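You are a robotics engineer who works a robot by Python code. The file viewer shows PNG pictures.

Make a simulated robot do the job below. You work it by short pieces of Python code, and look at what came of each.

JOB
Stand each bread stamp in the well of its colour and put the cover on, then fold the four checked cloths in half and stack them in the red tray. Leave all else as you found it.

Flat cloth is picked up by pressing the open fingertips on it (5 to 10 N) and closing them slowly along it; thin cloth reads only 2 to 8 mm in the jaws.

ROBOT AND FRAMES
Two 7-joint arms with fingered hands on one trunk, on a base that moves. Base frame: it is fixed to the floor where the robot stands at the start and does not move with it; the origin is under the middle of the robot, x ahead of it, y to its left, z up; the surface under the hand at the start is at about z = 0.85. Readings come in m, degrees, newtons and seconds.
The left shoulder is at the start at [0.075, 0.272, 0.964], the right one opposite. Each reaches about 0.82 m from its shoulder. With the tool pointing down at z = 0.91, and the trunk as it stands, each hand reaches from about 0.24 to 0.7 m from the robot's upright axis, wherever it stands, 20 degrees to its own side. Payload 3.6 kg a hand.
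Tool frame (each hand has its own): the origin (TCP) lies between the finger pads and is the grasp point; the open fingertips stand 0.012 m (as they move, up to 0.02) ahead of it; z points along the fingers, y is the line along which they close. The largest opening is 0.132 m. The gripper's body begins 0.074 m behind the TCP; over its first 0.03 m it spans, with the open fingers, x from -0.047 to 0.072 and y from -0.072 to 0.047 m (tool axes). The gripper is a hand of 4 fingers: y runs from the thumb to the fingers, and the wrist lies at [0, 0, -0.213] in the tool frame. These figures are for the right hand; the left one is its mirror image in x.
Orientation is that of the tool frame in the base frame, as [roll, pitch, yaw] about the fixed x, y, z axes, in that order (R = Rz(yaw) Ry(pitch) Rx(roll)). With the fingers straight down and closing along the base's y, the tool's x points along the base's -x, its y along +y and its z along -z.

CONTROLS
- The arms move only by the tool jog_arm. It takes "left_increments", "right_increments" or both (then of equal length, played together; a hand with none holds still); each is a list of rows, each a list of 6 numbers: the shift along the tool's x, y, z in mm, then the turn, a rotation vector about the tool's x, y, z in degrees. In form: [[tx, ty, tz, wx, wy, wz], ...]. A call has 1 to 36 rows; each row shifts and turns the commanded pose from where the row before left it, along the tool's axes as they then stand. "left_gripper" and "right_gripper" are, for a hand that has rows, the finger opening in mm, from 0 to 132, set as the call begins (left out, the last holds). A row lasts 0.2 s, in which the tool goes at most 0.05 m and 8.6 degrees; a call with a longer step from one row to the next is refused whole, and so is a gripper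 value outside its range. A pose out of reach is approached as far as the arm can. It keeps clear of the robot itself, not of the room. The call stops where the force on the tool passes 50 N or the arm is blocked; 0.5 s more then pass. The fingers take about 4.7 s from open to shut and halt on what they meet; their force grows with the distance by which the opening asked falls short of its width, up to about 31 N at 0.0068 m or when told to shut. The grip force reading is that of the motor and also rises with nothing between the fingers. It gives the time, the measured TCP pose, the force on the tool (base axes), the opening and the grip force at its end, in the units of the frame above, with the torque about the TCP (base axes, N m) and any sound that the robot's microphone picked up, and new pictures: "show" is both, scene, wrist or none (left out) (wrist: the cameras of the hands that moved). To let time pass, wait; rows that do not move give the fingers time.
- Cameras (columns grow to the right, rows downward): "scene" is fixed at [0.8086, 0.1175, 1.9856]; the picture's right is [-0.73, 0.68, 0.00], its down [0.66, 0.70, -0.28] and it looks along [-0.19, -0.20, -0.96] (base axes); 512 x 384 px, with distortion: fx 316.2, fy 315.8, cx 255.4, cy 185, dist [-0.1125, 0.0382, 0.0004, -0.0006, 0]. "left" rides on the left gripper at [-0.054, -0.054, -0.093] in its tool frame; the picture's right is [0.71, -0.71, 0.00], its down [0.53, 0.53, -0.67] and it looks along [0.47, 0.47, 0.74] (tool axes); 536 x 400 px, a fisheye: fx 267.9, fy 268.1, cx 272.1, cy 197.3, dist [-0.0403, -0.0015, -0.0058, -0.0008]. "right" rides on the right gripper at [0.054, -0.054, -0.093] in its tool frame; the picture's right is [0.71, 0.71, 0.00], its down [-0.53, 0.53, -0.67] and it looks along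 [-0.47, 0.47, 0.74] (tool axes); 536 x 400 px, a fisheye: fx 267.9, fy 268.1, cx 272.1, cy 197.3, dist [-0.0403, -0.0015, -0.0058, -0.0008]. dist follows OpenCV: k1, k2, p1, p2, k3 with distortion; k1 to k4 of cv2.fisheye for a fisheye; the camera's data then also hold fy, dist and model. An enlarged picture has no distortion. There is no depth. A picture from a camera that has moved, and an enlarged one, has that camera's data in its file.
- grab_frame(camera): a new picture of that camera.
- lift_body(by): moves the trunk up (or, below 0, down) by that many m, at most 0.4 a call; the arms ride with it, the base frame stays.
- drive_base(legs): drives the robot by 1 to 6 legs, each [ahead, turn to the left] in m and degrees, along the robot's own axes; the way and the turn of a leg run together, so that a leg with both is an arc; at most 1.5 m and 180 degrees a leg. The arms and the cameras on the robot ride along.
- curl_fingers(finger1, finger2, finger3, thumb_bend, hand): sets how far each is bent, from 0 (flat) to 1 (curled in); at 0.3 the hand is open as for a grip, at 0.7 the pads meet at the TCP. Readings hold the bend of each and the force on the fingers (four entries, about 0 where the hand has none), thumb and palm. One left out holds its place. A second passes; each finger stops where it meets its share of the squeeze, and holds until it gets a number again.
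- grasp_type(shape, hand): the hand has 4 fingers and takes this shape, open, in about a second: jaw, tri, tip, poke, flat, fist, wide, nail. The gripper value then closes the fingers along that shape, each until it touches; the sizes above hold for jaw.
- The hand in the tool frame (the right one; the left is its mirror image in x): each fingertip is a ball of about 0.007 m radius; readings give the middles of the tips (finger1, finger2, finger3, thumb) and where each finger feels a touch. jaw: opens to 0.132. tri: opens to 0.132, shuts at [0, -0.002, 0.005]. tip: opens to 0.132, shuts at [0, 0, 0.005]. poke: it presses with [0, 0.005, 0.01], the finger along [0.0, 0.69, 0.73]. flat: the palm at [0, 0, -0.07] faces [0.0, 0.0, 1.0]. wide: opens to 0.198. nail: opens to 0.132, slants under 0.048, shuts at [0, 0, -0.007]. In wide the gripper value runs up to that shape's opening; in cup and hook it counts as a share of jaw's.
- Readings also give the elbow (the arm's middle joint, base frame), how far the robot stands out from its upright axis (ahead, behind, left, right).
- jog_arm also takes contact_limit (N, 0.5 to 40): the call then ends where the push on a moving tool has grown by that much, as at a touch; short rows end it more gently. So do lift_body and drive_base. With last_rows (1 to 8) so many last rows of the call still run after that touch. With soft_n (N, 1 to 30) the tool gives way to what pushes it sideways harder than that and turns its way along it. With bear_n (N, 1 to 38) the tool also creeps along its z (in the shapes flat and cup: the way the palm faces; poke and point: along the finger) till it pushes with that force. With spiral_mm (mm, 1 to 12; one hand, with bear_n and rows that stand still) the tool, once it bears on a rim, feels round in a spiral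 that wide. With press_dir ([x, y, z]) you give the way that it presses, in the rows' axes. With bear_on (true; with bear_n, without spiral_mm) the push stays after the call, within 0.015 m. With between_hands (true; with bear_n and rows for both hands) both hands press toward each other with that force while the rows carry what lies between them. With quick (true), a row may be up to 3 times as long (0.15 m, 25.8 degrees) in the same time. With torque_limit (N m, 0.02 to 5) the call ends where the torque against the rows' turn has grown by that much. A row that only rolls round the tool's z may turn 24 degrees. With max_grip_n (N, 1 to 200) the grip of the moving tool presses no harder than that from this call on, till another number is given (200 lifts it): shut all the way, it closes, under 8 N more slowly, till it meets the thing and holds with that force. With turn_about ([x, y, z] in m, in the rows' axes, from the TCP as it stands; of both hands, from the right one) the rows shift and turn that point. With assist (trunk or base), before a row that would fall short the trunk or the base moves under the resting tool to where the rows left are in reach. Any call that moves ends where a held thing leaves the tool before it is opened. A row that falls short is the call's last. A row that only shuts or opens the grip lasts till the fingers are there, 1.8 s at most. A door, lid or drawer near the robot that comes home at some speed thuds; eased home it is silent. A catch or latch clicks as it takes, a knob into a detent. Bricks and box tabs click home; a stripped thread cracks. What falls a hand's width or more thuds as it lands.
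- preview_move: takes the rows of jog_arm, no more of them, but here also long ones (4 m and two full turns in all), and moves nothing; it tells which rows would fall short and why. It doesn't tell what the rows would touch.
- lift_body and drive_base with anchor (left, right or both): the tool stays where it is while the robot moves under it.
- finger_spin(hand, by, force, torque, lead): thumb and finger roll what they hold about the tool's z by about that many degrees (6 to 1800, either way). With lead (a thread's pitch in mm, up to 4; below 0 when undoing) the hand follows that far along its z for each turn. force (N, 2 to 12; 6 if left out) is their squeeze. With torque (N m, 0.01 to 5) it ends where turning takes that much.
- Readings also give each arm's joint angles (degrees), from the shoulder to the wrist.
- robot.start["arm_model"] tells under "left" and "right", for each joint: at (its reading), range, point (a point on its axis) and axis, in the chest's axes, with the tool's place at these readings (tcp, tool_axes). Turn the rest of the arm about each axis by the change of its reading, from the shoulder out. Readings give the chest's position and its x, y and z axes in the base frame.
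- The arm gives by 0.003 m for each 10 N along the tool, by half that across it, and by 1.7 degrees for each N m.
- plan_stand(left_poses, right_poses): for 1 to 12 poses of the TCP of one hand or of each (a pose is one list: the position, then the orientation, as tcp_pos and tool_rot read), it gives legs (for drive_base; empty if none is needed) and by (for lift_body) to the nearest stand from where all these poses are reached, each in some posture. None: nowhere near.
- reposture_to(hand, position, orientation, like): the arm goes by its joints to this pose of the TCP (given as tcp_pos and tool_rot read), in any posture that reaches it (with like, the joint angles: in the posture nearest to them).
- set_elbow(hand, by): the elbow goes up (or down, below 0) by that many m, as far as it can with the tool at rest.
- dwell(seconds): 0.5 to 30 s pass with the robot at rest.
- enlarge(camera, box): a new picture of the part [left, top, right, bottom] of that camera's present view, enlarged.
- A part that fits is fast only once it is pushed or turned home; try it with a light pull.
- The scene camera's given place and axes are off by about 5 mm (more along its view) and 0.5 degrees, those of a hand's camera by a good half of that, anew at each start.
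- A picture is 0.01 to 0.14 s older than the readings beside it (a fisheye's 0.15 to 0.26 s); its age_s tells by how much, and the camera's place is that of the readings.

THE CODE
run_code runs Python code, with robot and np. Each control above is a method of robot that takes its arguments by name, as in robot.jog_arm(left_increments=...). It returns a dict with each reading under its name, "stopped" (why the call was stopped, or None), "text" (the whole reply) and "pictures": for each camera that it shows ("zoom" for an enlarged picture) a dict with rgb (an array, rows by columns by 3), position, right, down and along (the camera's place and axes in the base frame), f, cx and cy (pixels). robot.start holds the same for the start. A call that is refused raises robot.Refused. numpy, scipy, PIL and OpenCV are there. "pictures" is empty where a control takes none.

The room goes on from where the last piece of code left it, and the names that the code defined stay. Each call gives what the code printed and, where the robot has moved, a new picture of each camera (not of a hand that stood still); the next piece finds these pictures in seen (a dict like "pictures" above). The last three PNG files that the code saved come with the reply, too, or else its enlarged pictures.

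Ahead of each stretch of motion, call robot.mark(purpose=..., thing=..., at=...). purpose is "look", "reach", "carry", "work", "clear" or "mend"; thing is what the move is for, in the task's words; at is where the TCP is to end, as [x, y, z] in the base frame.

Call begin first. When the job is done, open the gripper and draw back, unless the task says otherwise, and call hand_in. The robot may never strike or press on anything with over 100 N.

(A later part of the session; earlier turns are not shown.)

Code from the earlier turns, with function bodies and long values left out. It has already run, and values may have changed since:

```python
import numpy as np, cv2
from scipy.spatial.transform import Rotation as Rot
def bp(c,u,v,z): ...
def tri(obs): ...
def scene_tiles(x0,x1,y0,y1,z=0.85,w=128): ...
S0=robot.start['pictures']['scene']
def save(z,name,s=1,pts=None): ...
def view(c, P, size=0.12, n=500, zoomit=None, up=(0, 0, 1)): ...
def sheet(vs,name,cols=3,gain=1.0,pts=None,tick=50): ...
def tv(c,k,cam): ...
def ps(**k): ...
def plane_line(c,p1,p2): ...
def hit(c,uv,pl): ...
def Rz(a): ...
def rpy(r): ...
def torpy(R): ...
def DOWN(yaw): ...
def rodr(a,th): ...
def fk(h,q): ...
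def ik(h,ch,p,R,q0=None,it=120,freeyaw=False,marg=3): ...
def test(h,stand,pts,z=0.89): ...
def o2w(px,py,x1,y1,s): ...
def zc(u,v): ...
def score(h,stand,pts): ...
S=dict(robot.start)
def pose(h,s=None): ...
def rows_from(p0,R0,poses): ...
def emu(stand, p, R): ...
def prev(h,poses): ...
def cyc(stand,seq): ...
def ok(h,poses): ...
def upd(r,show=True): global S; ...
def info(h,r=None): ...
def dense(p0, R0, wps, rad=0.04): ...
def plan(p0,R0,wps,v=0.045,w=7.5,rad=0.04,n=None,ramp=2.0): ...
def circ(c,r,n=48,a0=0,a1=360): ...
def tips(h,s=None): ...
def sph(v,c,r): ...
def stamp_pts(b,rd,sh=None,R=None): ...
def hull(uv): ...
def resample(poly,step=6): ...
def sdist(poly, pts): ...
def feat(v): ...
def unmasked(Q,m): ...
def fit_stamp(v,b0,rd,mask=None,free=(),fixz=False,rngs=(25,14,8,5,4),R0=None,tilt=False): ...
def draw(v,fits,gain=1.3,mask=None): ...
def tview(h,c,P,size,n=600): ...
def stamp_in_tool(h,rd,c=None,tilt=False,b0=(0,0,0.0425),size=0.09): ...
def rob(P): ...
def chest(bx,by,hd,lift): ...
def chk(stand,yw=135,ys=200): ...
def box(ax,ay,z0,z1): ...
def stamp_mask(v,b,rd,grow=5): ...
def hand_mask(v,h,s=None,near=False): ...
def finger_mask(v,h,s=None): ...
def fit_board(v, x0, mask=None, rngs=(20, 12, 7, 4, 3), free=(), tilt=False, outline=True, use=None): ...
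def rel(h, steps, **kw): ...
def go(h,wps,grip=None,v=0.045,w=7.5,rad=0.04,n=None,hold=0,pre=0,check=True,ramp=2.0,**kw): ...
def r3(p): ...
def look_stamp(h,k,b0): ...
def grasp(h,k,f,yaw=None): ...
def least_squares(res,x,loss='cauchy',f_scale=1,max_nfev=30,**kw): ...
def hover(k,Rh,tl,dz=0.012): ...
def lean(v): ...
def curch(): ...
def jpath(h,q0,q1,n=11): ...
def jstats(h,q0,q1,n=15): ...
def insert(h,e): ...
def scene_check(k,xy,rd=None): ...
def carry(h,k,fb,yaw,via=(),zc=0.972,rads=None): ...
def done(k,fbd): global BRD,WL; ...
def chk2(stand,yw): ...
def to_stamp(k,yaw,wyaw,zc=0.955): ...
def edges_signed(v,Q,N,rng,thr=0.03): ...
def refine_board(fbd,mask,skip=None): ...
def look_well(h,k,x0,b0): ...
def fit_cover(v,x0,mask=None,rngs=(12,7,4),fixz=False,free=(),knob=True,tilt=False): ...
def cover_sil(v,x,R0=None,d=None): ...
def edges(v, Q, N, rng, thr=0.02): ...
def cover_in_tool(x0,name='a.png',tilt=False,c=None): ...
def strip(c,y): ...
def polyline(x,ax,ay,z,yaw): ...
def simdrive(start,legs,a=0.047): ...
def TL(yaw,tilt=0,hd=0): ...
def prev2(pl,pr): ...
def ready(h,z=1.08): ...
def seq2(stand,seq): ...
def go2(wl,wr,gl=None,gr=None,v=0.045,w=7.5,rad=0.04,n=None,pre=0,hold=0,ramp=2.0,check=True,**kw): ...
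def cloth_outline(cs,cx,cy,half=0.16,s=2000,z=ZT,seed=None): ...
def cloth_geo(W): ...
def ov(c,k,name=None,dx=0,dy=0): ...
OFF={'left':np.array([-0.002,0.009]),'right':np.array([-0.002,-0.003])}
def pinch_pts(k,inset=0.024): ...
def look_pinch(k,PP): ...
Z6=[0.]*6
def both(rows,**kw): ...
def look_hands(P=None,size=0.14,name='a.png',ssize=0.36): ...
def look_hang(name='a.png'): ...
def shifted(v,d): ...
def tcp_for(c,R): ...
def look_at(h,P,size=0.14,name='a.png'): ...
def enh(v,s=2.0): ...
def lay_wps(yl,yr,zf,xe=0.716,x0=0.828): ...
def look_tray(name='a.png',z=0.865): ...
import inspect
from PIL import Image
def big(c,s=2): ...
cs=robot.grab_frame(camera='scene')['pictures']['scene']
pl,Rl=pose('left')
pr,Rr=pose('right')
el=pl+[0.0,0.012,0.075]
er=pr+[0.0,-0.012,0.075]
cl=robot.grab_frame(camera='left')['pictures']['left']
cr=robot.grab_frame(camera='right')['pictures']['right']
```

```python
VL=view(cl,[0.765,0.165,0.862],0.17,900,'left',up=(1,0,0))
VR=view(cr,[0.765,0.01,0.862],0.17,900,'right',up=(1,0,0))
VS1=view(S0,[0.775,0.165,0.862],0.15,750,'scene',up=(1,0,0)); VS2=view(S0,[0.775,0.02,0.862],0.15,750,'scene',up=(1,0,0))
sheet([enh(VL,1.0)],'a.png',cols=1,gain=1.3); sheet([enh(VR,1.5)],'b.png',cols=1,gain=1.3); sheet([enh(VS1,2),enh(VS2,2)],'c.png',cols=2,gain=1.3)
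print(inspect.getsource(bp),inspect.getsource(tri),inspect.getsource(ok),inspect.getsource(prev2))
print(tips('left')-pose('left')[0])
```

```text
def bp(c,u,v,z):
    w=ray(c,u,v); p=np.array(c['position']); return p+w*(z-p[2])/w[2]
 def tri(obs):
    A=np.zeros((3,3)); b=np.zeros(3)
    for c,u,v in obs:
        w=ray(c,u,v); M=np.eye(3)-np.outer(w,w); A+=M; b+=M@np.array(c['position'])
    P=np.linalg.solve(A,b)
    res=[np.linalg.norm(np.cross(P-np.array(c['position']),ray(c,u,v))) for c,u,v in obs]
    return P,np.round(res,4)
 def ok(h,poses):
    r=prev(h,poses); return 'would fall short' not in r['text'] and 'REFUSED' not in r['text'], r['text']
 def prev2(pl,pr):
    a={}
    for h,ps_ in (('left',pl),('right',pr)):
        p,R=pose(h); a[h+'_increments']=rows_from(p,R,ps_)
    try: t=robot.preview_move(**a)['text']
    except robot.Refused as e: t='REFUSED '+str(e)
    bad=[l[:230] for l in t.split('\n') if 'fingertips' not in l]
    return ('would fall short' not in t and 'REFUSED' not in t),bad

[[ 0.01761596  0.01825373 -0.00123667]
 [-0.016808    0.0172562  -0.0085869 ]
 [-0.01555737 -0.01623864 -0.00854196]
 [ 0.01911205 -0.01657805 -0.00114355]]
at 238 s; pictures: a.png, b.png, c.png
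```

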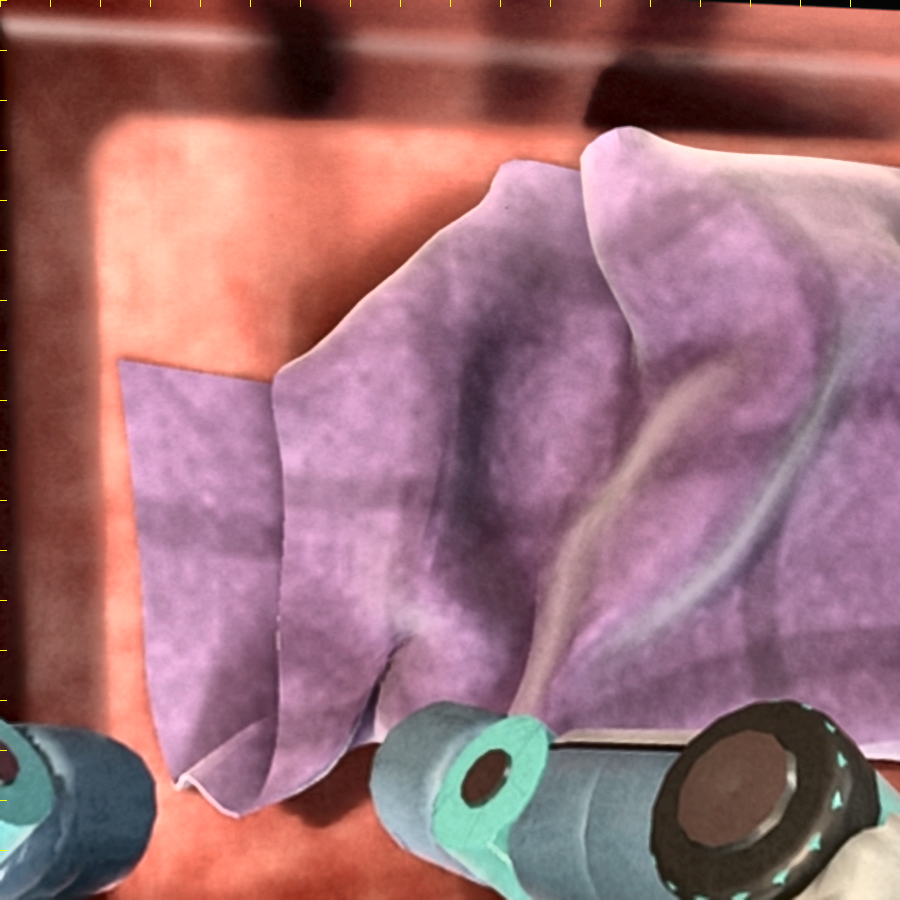

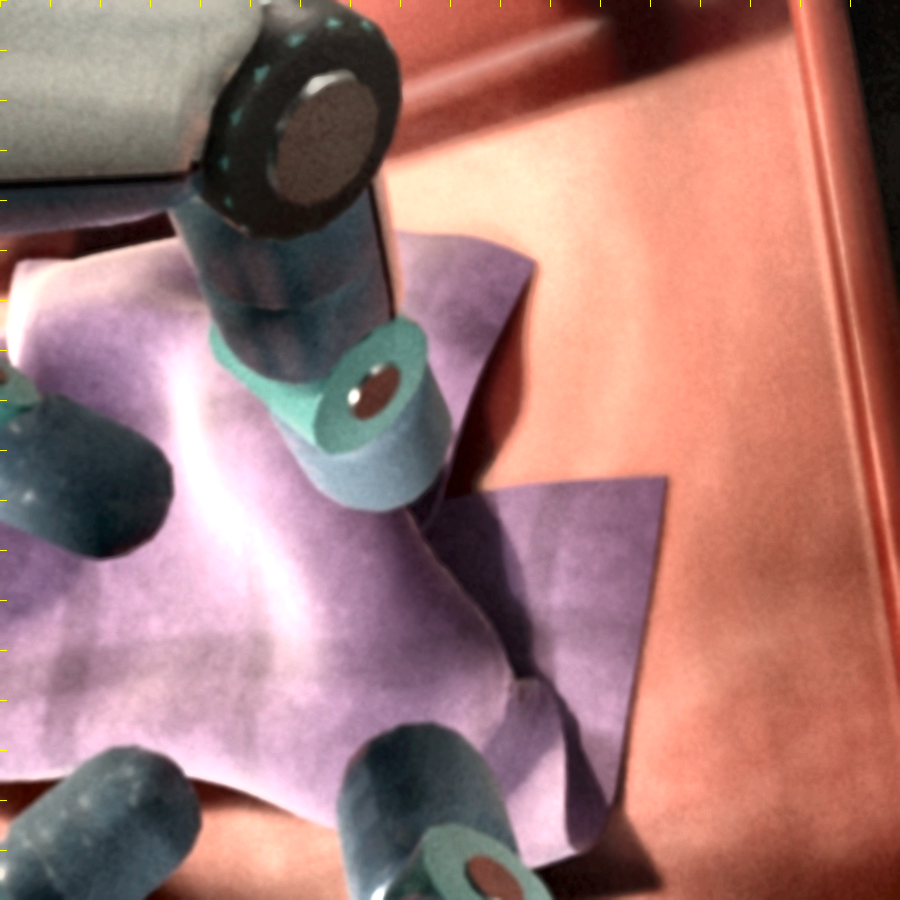

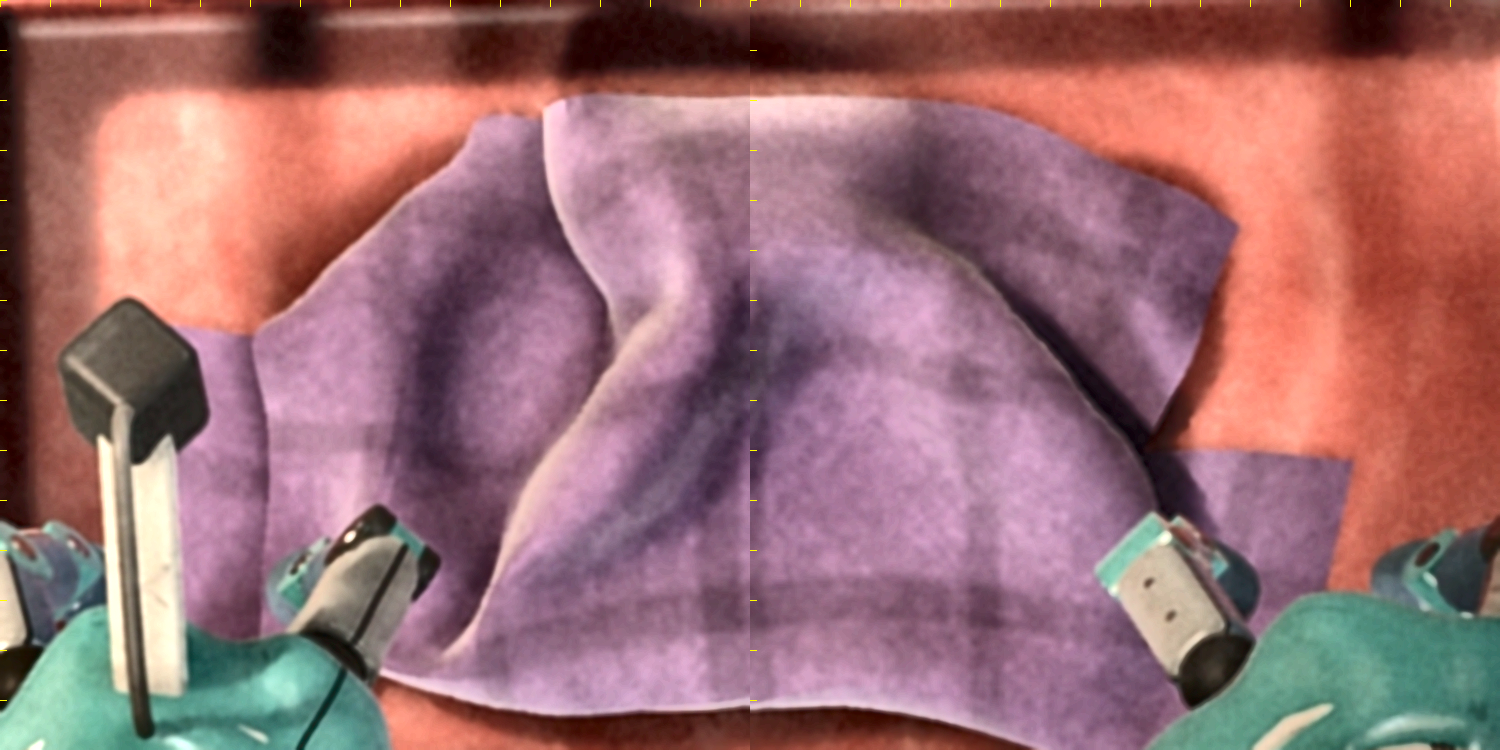

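```python
def tri2(h,vh,uh,vs,us):
    c=dict(vh); c['position']=np.array(vh['position'])-np.r_[OFF[h],0]
    P,res=tri([(c,*uh),(vs,*us)]); return np.round(P,4),res
print('A dog-ear',tri2('left',VL,(275,378),VS1,(255,335)))
print('B',tri2('left',VL,(510,161),VS1,(485,116)))
print('stripe at top edge',tri2('left',VL,(283,492),VS1,(267,437)))
print('pleat',tri2('left',VL,(590,145),VS1,(546,105)))
print('BL corner told',bp(VL,118,359,0.857),'edge',bp(VL,150,680,0.857),bp(VL,272,381,0.857),'end',bp(VL,177,785,0.86))
print('BL from VT-before', 0.783,0.218)
print('BR',tri2('right',VR,(667,476),VS2,(1352-750,461)),'told',bp(VR,667,476,0.857),bp(VR,617,800,0.857),bp(VR,450,496,0.857))
print('TR',tri2('right',VR,(535,262),VS2,(1239-750,228)))
print('right overhang',[np.round(bp(VS2,u-750,v,0.875),3) for u,v in [(1100,405),(1145,455),(1158,510)]], [np.round(bp(VR,u,v,0.875),3) for u,v in [(420,530),(490,620),(515,680),(560,700),(570,845)]])
# floor corner of the tray seen by left cam
print('floor left edge',bp(VL,100,400,0.855),'wall top',bp(VL,15,400,0.895))
```

```text
A dog-ear (array([0.7817, 0.189 , 0.8497]), array([0.0012, 0.0012]))
B (array([0.8258, 0.1423, 0.8502]), array([0.0013, 0.0013]))
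stripe at top edge (array([0.7609, 0.1868, 0.8629]), array([0.0016, 0.0016]))
pleat (array([0.8272, 0.1296, 0.8617]), array([0.002, 0.002]))
BL corner told [0.78165282 0.22565534 0.857     ] edge [0.72253459 0.2203297  0.857     ] [0.777872   0.19793181 0.857     ] end [0.70371373 0.21538185 0.86      ]
BL from VT-before 0.783 0.218
BR (array([ 0.7575, -0.0268,  0.8563]), array([0.0003, 0.0003])) told [ 0.75556147 -0.03021815  0.857     ] [ 0.70173206 -0.01849233  0.857     ] [0.75743618 0.01254388 0.857     ]
TR (array([ 0.8043, -0.0035,  0.8575]), array([0., 0.]))
right overhang [array([0.769, 0.026, 0.875]), array([0.759, 0.017, 0.875]), array([0.749, 0.014, 0.875])] [array([0.747, 0.009, 0.875]), array([ 0.73 , -0.004,  0.875]), array([ 0.72 , -0.009,  0.875]), array([ 0.716, -0.016,  0.875]), array([ 0.695, -0.017,  0.875])]
floor left edge [0.77420748 0.22912129 0.855     ] wall top [0.77309868 0.23555327 0.895     ]
at 238 s; pictures: none, as the robot has not moved
```

```python
def TA(yaw,tilt,az): return TL(yaw-az,tilt,az)
for h,P,az,tl in (('left',[0.801,0.166,0.865],-14,[0,4,8,12]),('right',[0.788,0.037,0.866],25,[6,10,14,18,22])):
    for t in tl:
        o,tx=ok(h,[(np.array(P)+[0,0,0.04],TA(225,t,az)),(np.array(P),TA(225,t,az))]); print(h,t,o,'' if o else tx[:400].replace('\n',' | '))
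print({k:S[k] for k in S if 'chest' in k or 'elbow' in k or 'joint' in k or 'base' in k})
```

```text
left 0 False left hand would fall short: row 1, 2 (row 1: the arm is stretched; short by 0.031 m and 4.0 degrees; no clear posture reaches the last pose from here; it does with the base 0.1 m ahead and 0.0 to the left; it does with the tool turned by [-21.0, -21.0, 0.0] degrees about the base axes; with assist the robot looks for a place from which the rows are in reach) | left fingertips at the last pose, as no
left 4 False left hand would fall short: row 1, 2 (row 1: the arm is stretched; short by 0.022 m and 2.0 degrees; no clear posture reaches the last pose from here; it does with the base 0.1 m ahead and 0.0 to the left; it does with the tool turned by [-21.0, -21.0, -1.0] degrees about the base axes; with assist the robot looks for a place from which the rows are in reach) | left fingertips at the last pose, as n
left 8 False left hand would fall short: row 1, 2 (row 1: the arm is stretched; short by 0.01 m and 0.0 degrees; the last pose is in reach with the trunk moved by -0.1 m; with assist the robot looks for a place from which the rows are in reach) | left fingertips at the last pose, as now bent (base frame): [[0.819, 0.183, 0.861], [0.784, 0.183, 0.856], [0.784, 0.149, 0.858], [0.818, 0.148, 0.862]]
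left 12 True 
right 6 False right hand would fall short: row 1, 2 (row 1: the arm is stretched; short by 0.039 m and 3.0 degrees; no clear posture reaches the last pose from here; it does with the base 0.1 m ahead and 0.0 to the left; it does with the tool turned by [21.0, -21.0, 1.0] degrees about the base axes; with assist the robot looks for a place from which the rows are in reach) | right fingertips at the last pose, as n
right 10 False right hand would fall short: row 1, 2 (row 1: the arm is stretched; short by 0.027 m and 2.0 degrees; no clear posture reaches the last pose from here; it does with the base 0.1 m ahead and 0.0 to the left; it does with the tool turned by [21.0, -21.0, 2.0] degrees about the base axes; with assist the robot looks for a place from which the rows are in reach) | right fingertips at the last pose, as n
right 14 False right hand would fall short: row 1, 2 (row 1: the arm is stretched; short by 0.013 m and 1.0 degrees; the last pose is in reach with the trunk moved by -0.1 m; with assist the robot looks for a place from which the rows are in reach) | right fingertips at the last pose, as now bent (base frame): [[0.773, 0.021, 0.856], [0.772, 0.056, 0.859], [0.806, 0.055, 0.867], [0.807, 0.02, 0.863]]
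right 18 True 
right 22 True 
{'left_joint angles': [91.1, 41.1, -71.4, 76.2, -95.5, 86.0, 9.8], 'left_elbow': [0.4722, 0.4119, 1.1427], 'right_joint angles': [98.4, 25.9, -77.6, 62.7, 88.5, -83.3, -78.7], 'right_elbow': [0.4929, -0.236, 1.1559], 'chest position': [0.1388, 0.0381, 1.0947], 'chest axes': [[0.9986, 0.013, -0.0519], [-0.013, 0.9999, 0.0001], [0.0519, 0.0006, 0.9987]], "left joints allow a turn about the tool's z of": [180.0, -160.0], "right joints allow a turn about the tool's z of": [250.0, -90.0]}
at 238 s; pictures: scene
```

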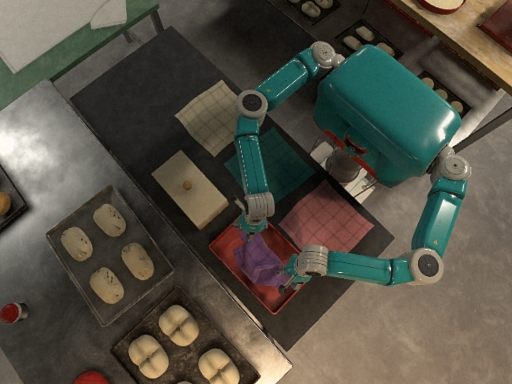

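```python
print({k:robot.start[k] for k in robot.start if 'chest' in k})
def rpyof(R): return [float(x) for x in Rot.from_matrix(R).as_euler('xyz',degrees=True)]
for tl,tr in ((0,0),(4,8),(6,12),(8,14)):
    r=robot.plan_stand(left_poses=[[0.801,0.166,0.865]+rpyof(TA(225,tl,-14))],right_poses=[[0.788,0.037,0.866]+rpyof(TA(225,tr,25))])
    print(tl,tr,r['text'][:300] if isinstance(r,dict) else r)
for h,P,az in (('left',[0.755,0.197,0.863],-14),('right',[0.728,0.003,0.863],25)):
    for t in (0,3,6):
        o,tx=ok(h,[(np.array(P)+[0,0,0.02],TA(225,t,az)),(np.array(P),TA(225,t,az))]); print(h,t,o,'' if o else tx[:250].replace('\n',' | '))
```

```text
{'chest position': [0.0378, -0.0003, 0.9343], 'chest axes': [[0.9843, 0.0, -0.1765], [0.0, 1.0, 0.0], [0.1765, 0.0, 0.9843]]}
0 0 legs: None
by: None
4 8 legs: None
by: None
6 12 legs: None
by: None
8 14 legs: None
by: None
left 0 True 
left 3 True 
left 6 True 
right 0 True 
right 3 True 
right 6 True 
at 238 s; pictures: scene
```

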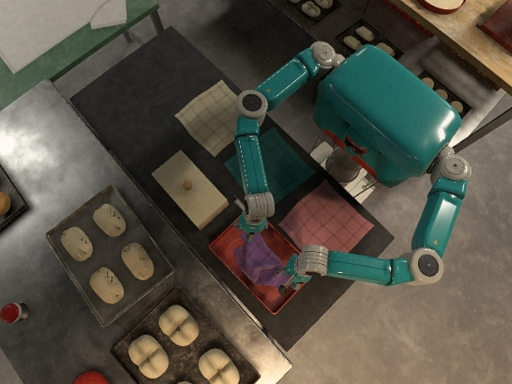

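```python
PL=np.array([0.801,0.166,0.866]); PR=np.array([0.788,0.037,0.868]); RL=TA(225,13,-14); RR=TA(225,19,25)
hl=PL-0.028*RL[:,2]; hr=PR-0.028*RR[:,2]
robot.mark(purpose='mend',thing='purple checked cloth',at=[float(x) for x in PL])
r=go2([(hl-0.035*RL[:,2],RL),(hl,RL)],[(hr-0.035*RR[:,2],RR),(hr,RR)],gl=40,gr=40,v=0.025,rad=0.025)
out=[];pts=[]
for h,P in (('left',PL),('right',PR)):
    c=robot.grab_frame(camera=h)['pictures'][h]; p,R=pose(h)
    out.append(tview(h,c,P,0.15,650)); pts.append(np.vstack([np.linspace(t,t+R[:,2]*0.03,7) for t in tips(h)]))
out.append(view(S0,[0.77,0.095,0.865],0.28,650,'scene',up=(1,0,0))); pts.append(np.vstack([pts[0]-np.r_[OFF['left'],0],pts[1]-np.r_[OFF['right'],0]]))
sheet(out,'a.png',cols=3,gain=1.9,pts=pts)
```

```text
left t 240.1 pos [0.7949, 0.167, 0.8926] rot [-168.8, 6.5, -134.5] F [0.0, -0.1, 0.1] w 0.0394 gf 0.2 ff [0.0, 0.1, 0.0, 0.0, 0.1, 0.1] stopped None
right t 240.1 pos [0.7801, 0.0338, 0.8949] rot [-173.2, 17.7, -133.8] F [-0.4, -0.1, -0.4] w 0.0402 gf 0.1 ff [0.0, 0.0, 0.0, 0.1, 0.0, 0.1] stopped None
at 240 s; pictures: scene, right, left, a.png
```

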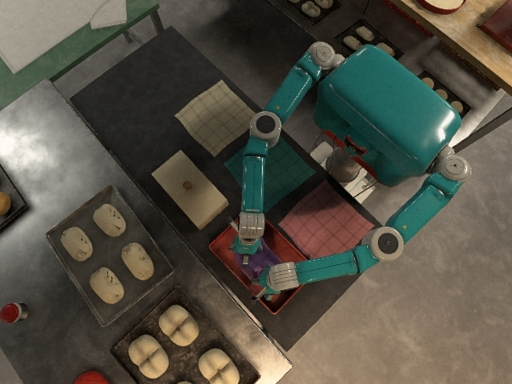

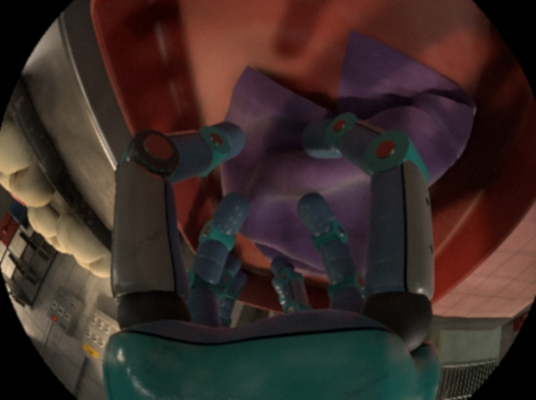

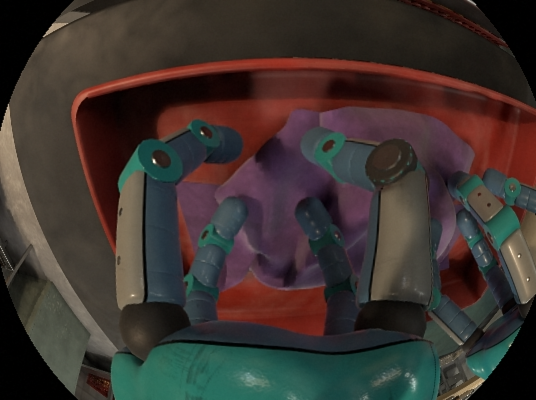

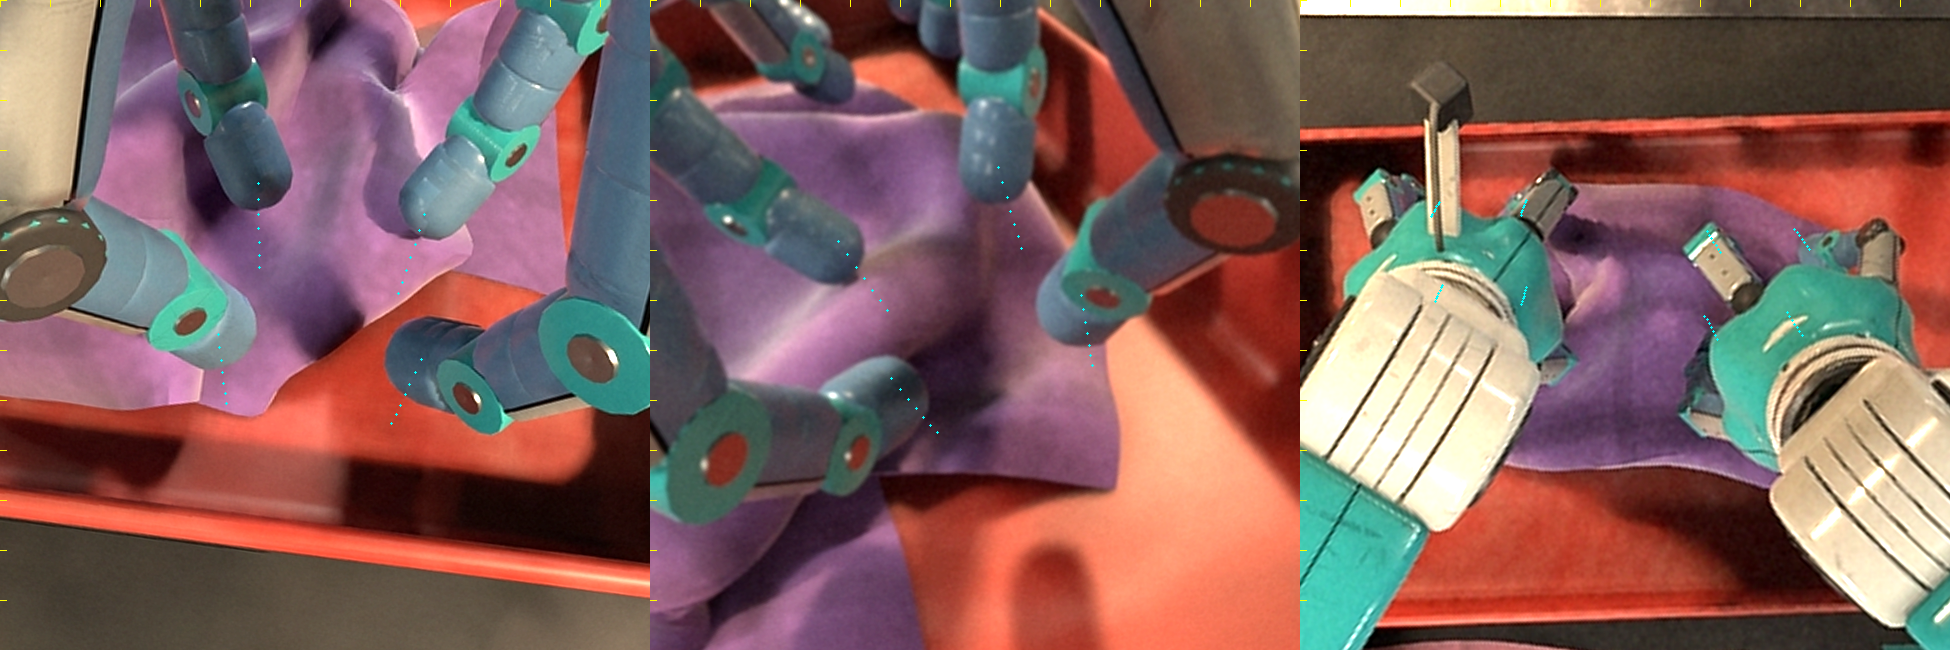

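```python
robot.mark(purpose='mend',thing='purple checked cloth',at=[float(x) for x in PL])
r=both([[0,0,9,0,0,0],[0,0,7,0,0,0],[0,0,4,0,0,0]]+[Z6]*4,bear_n=6)
r=upd(robot.jog_arm(left_increments=[Z6]+[[0,0,0.45,0,0,0]]*7+[Z6],right_increments=[Z6]+[[0,0,0.7,0,0,0]]*7+[Z6],bear_n=6,left_gripper=0,right_gripper=0,max_grip_n=25)); info('left'); info('right')
look_hands(size=0.15)
```

```text
left t 242.0 pos [0.7993, 0.1659, 0.8723] rot [-168.8, 6.5, -134.5] F [0.3, -1.3, 7.9] w 0.0397 gf 0.0 ff [0.0, 0.1, 0.0, 0.1, 0.0, 0.0] stopped None
right t 242.0 pos [0.7876, 0.0378, 0.8724] rot [-173.0, 17.8, -133.7] F [0.6, 1.2, 7.1] w 0.0397 gf 0.1 ff [0.0, 0.0, 0.0, 0.0, 0.1, 0.1] stopped None
left t 245.7 pos [0.8003, 0.1658, 0.8714] rot [-168.6, 6.6, -134.4] F [-0.9, 0.6, 7.4] w 0.0 gf 24.5 ff [0.0, 0.0, 0.0, 0.0, 0.0, 0.0] stopped None
right t 245.7 pos [0.7888, 0.0388, 0.87] rot [-173.0, 18.1, -133.7] F [-0.6, 0.0, 7.0] w 0.0003 gf 25.4 ff [0.0, 0.0, 0.1, 0.1, 0.0, 0.0] stopped None
at 246 s; pictures: scene, right, left, a.png
```

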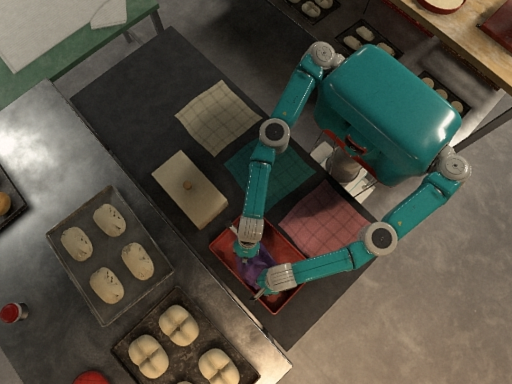

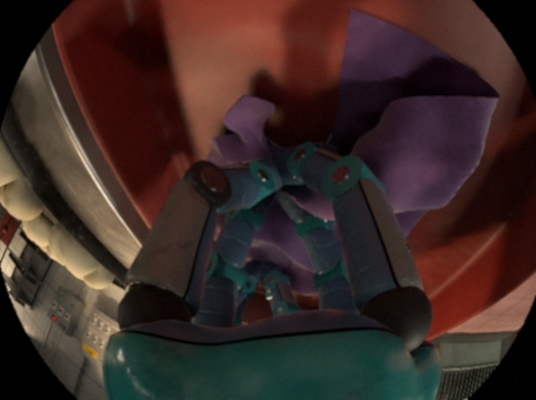

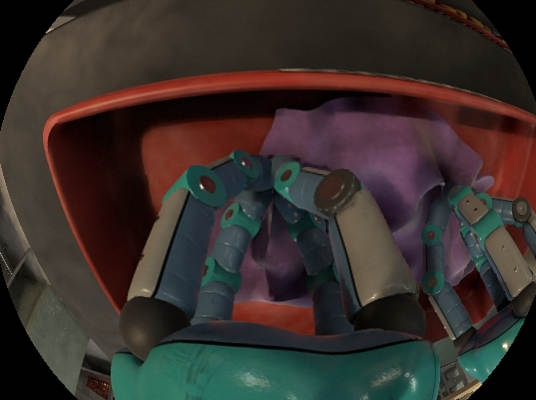

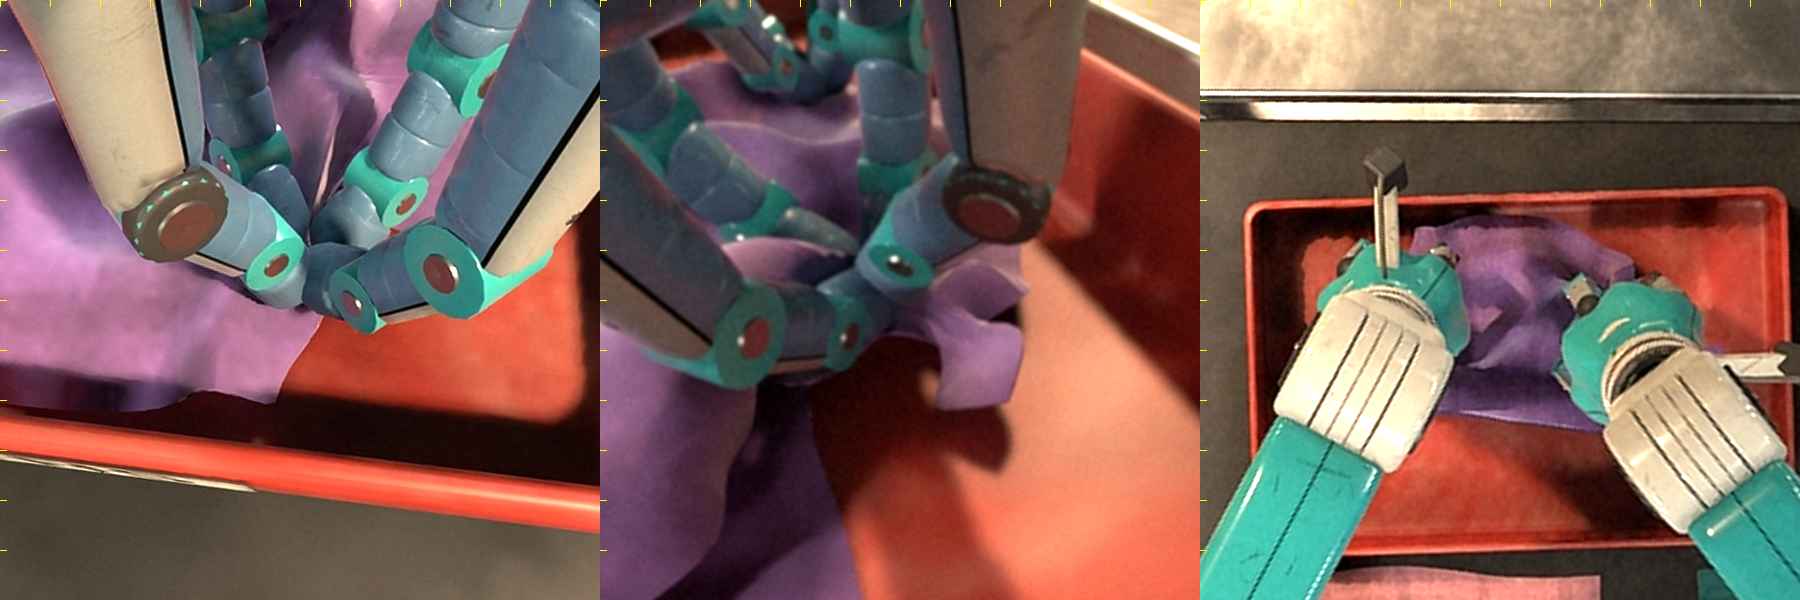

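```python
pl,Rl=pose('left'); pr,Rr=pose('right')
el=np.array([0.735,0.182,0.975]); er=np.array([0.728,0.018,0.975])
robot.mark(purpose='mend',thing='purple checked cloth',at=[float(x) for x in el])
r=go2([(pl+[-0.008,0.002,0.05],Rl),(el,TA(225,8,-14))],[(pr+[-0.008,-0.003,0.05],Rr),(er,TA(225,12,25))],v=0.016,rad=0.04,hold=2)
look_hang(); VT=look_tray('b.png',0.9)
```

```text
left t 248.4 pos [0.7348, 0.1806, 0.9718] rot [-173.3, 4.0, -134.9] F [0.0, -2.8, 0.2] w 0.0 gf 25.3 ff [0.0, 0.1, 0.0, 0.0, 0.1, 0.0] stopped None
right t 248.4 pos [0.7287, 0.0183, 0.9704] rot [-176.1, 11.3, -134.6] F [-0.4, 2.4, -0.2] w 0.0 gf 25.1 ff [0.1, 0.0, 0.0, 0.0, 0.0, 0.1] stopped None
at 249 s; pictures: scene, right, left, a.png, b.png
```

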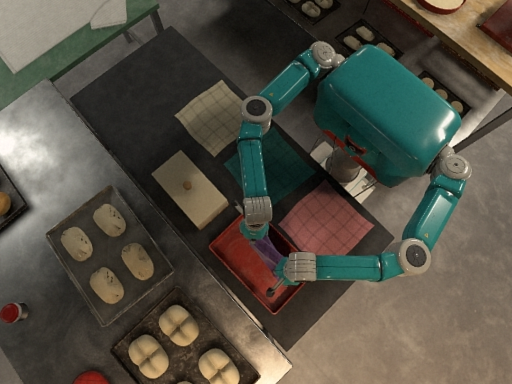

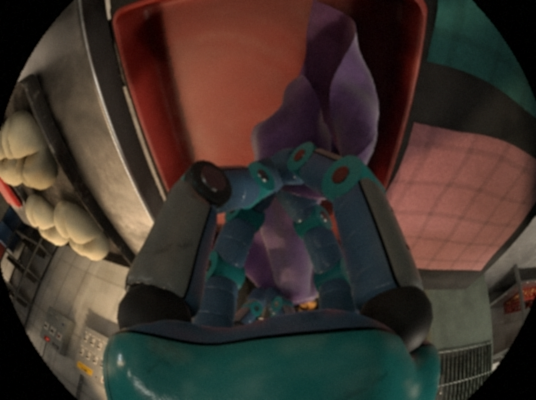

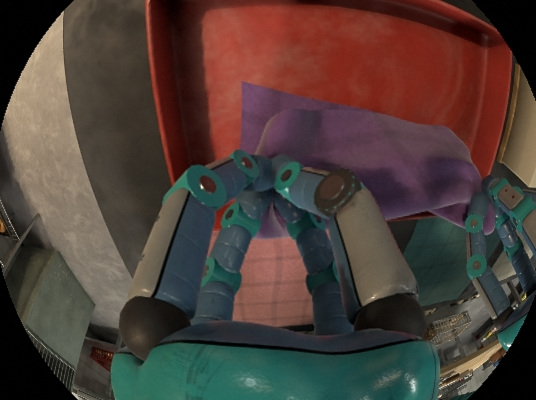

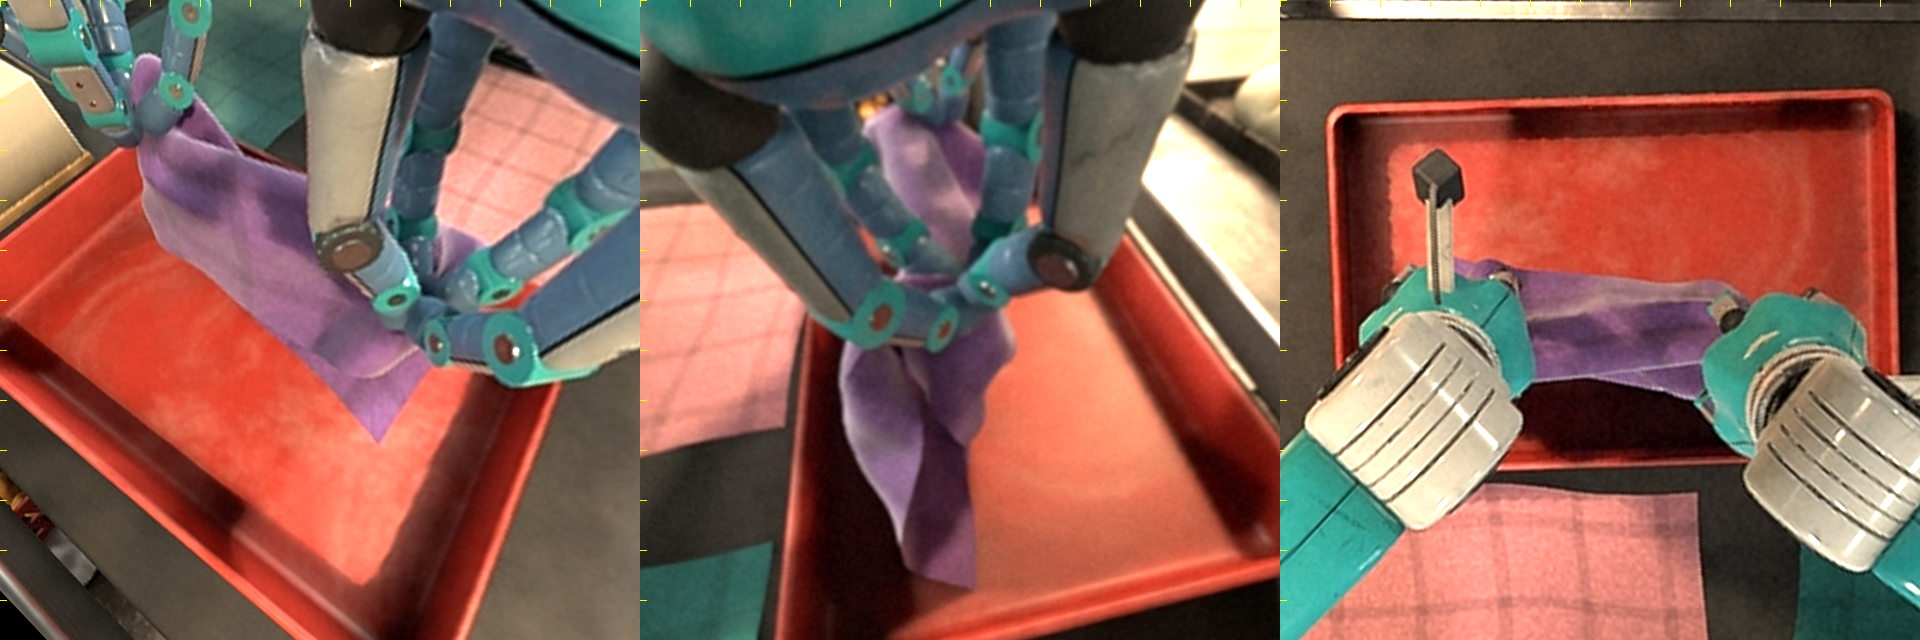

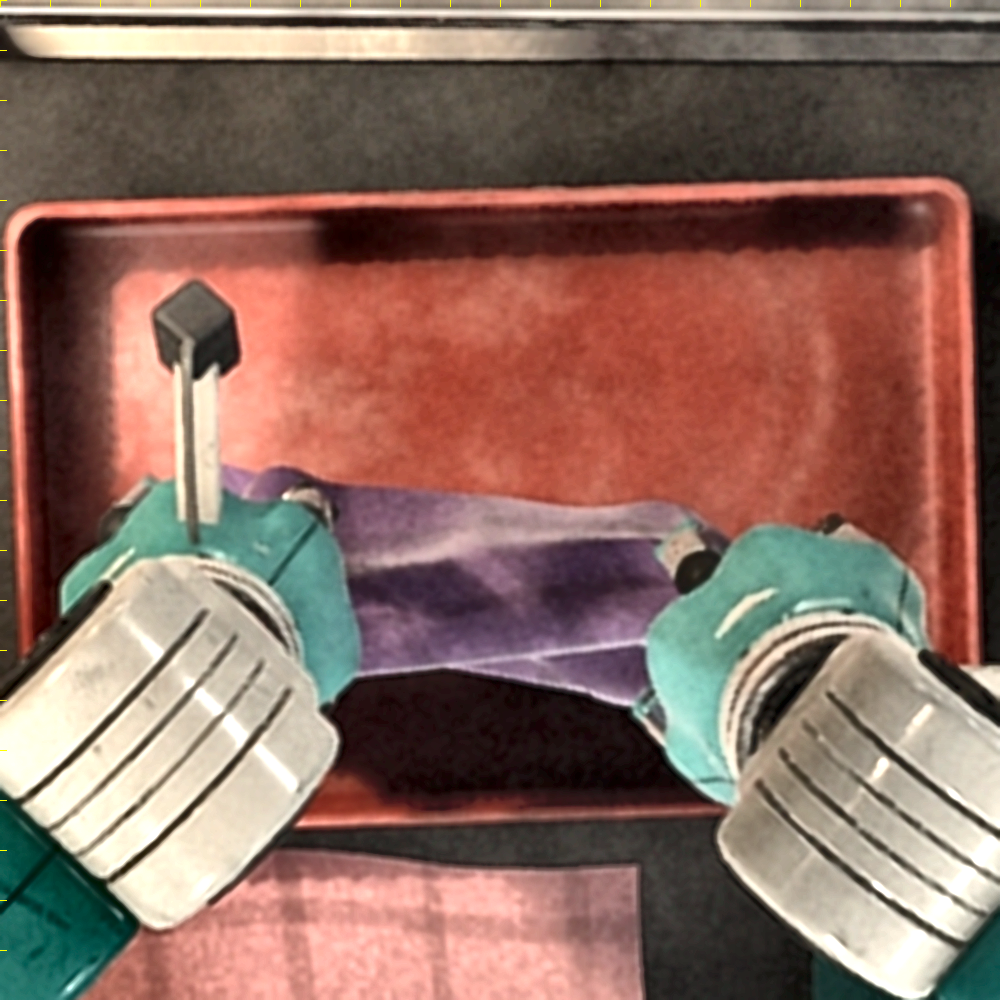

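```python
pl,Rl=pose('left'); pr,Rr=pose('right')
el=np.array([0.690,0.178,1.085]); er=np.array([0.690,0.018,1.085])
robot.mark(purpose='mend',thing='purple checked cloth',at=[float(x) for x in el])
r=go2([(el,TA(225,10,-14))],[(er,TA(225,14,25))],v=0.025,hold=3)
def look_hang2(name='a.png',drop=0.12,size=0.40):
    out=[]; pm=(pose('left')[0]+pose('right')[0])/2-[0,0,drop]
    for h in ('left','right'):
        c=robot.grab_frame(camera=h)['pictures'][h]
        out.append(view(c,pm,size,640,h,up=(1,0,0)))
    out.append(view(S0,pm,size,640,'scene',up=(1,0,0)))
    sheet(out,name,cols=3,gain=1.8); return out
VH=look_hang2()
```

```text
left t 250.6 pos [0.6904, 0.178, 1.0845] rot [-171.6, 4.9, -134.6] F [0.2, -2.4, -0.1] w 0.0 gf 25.2 ff [0.1, 0.1, 0.0, 0.0, 0.0, 0.1] stopped None
right t 250.6 pos [0.6908, 0.0179, 1.085] rot [-175.4, 13.0, -134.5] F [-0.3, 2.1, -0.5] w 0.0 gf 25.6 ff [0.1, 0.1, 0.0, 0.0, 0.1, 0.0] stopped None
at 252 s; pictures: scene, right, left, a.png
```

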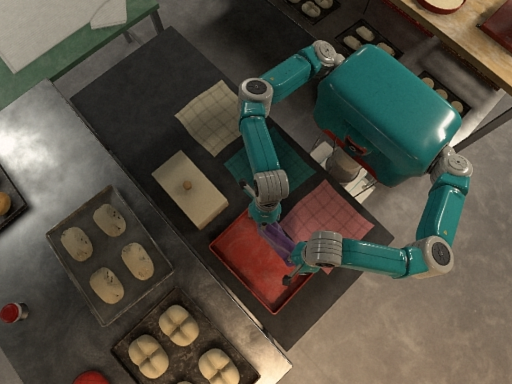

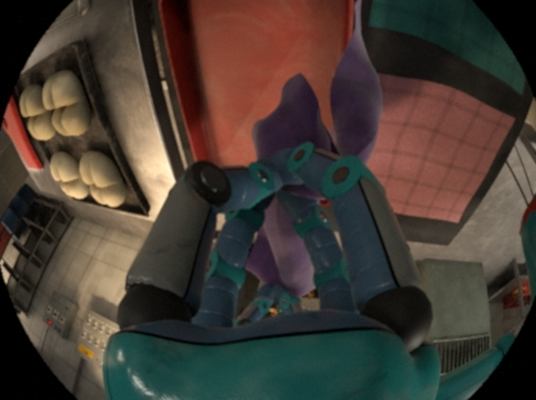

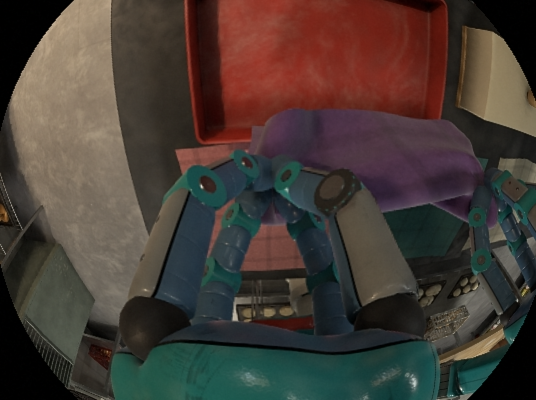

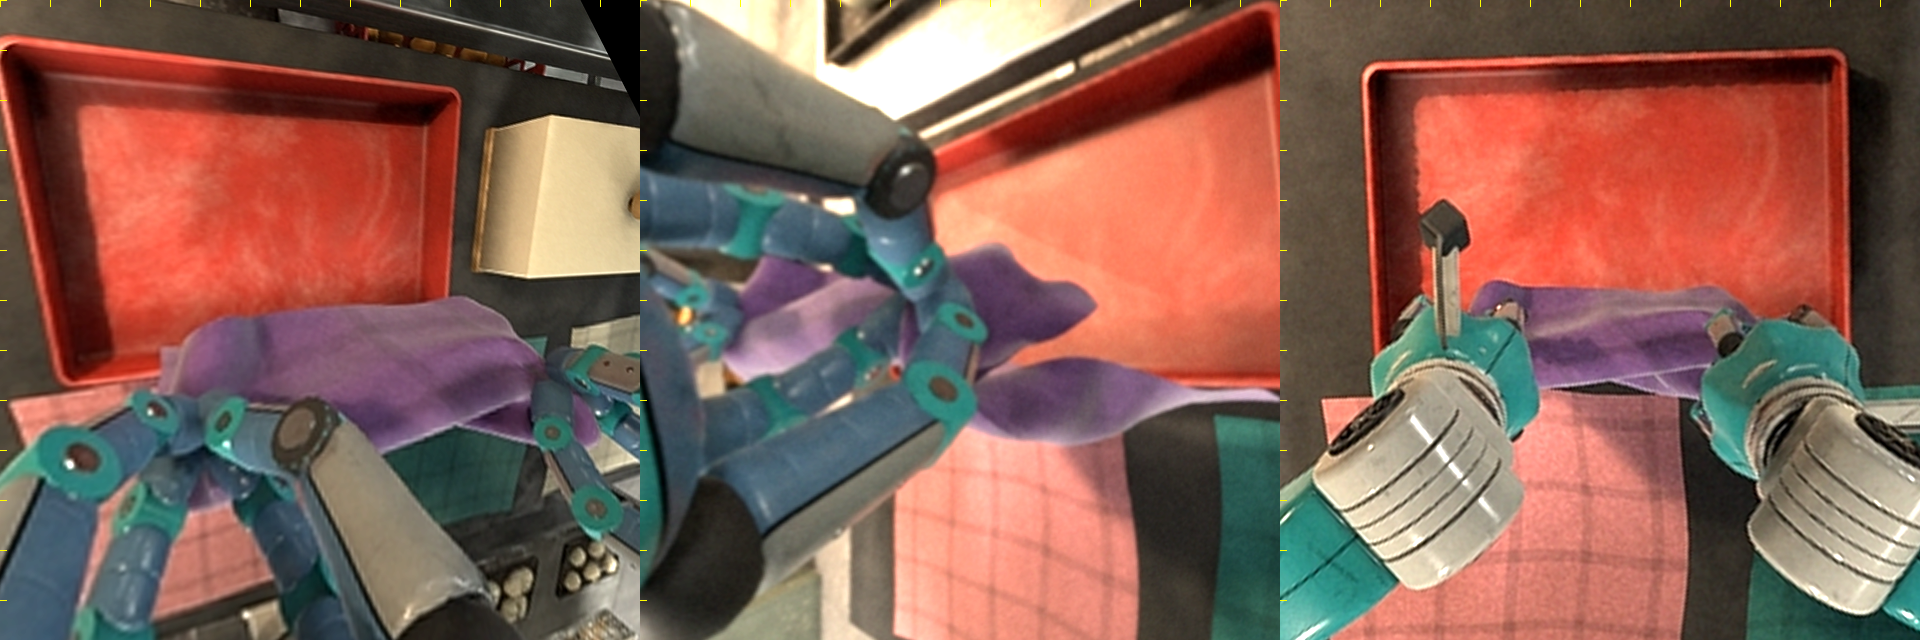

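```python
c=robot.grab_frame(camera='left')['pictures']['left']
print([np.round(bp(c,252,127,z),3) for z in (0.87,0.89,0.91)])
W=[(0.730,1.068,15,19),(0.770,1.02,20,25),(0.812,0.955,22,28)]
wl=[([x-0.002,0.178,z],TA(225,a,-10)) for x,z,a,b in W]; wr=[([x+0.002,0.019,z],TA(225,b,20)) for x,z,a,b in W]
robot.mark(purpose='mend',thing='purple checked cloth',at=wl[-1][0])
r=go2(wl,wr,v=0.016,hold=2)
VH=look_hang2(drop=0.08,size=0.36); VT=look_tray('b.png')
```

```text
[array([0.651, 0.194, 0.87 ]), array([0.657, 0.193, 0.89 ]), array([0.664, 0.192, 0.91 ])]
left t 255.3 pos [0.8109, 0.1792, 0.9555] rot [-161.8, 12.7, -133.2] F [0.3, -1.9, 0.0] w 0.0 gf 24.9 ff [0.0, 0.1, 0.1, 0.1, 0.1, 0.1] stopped None
right t 255.3 pos [0.8142, 0.0176, 0.9555] rot [-167.3, 25.0, -132.2] F [-0.5, 1.5, -0.4] w 0.0 gf 24.5 ff [0.0, 0.1, 0.0, 0.1, 0.1, 0.0] stopped None
at 256 s; pictures: scene, right, left, a.png, b.png
```

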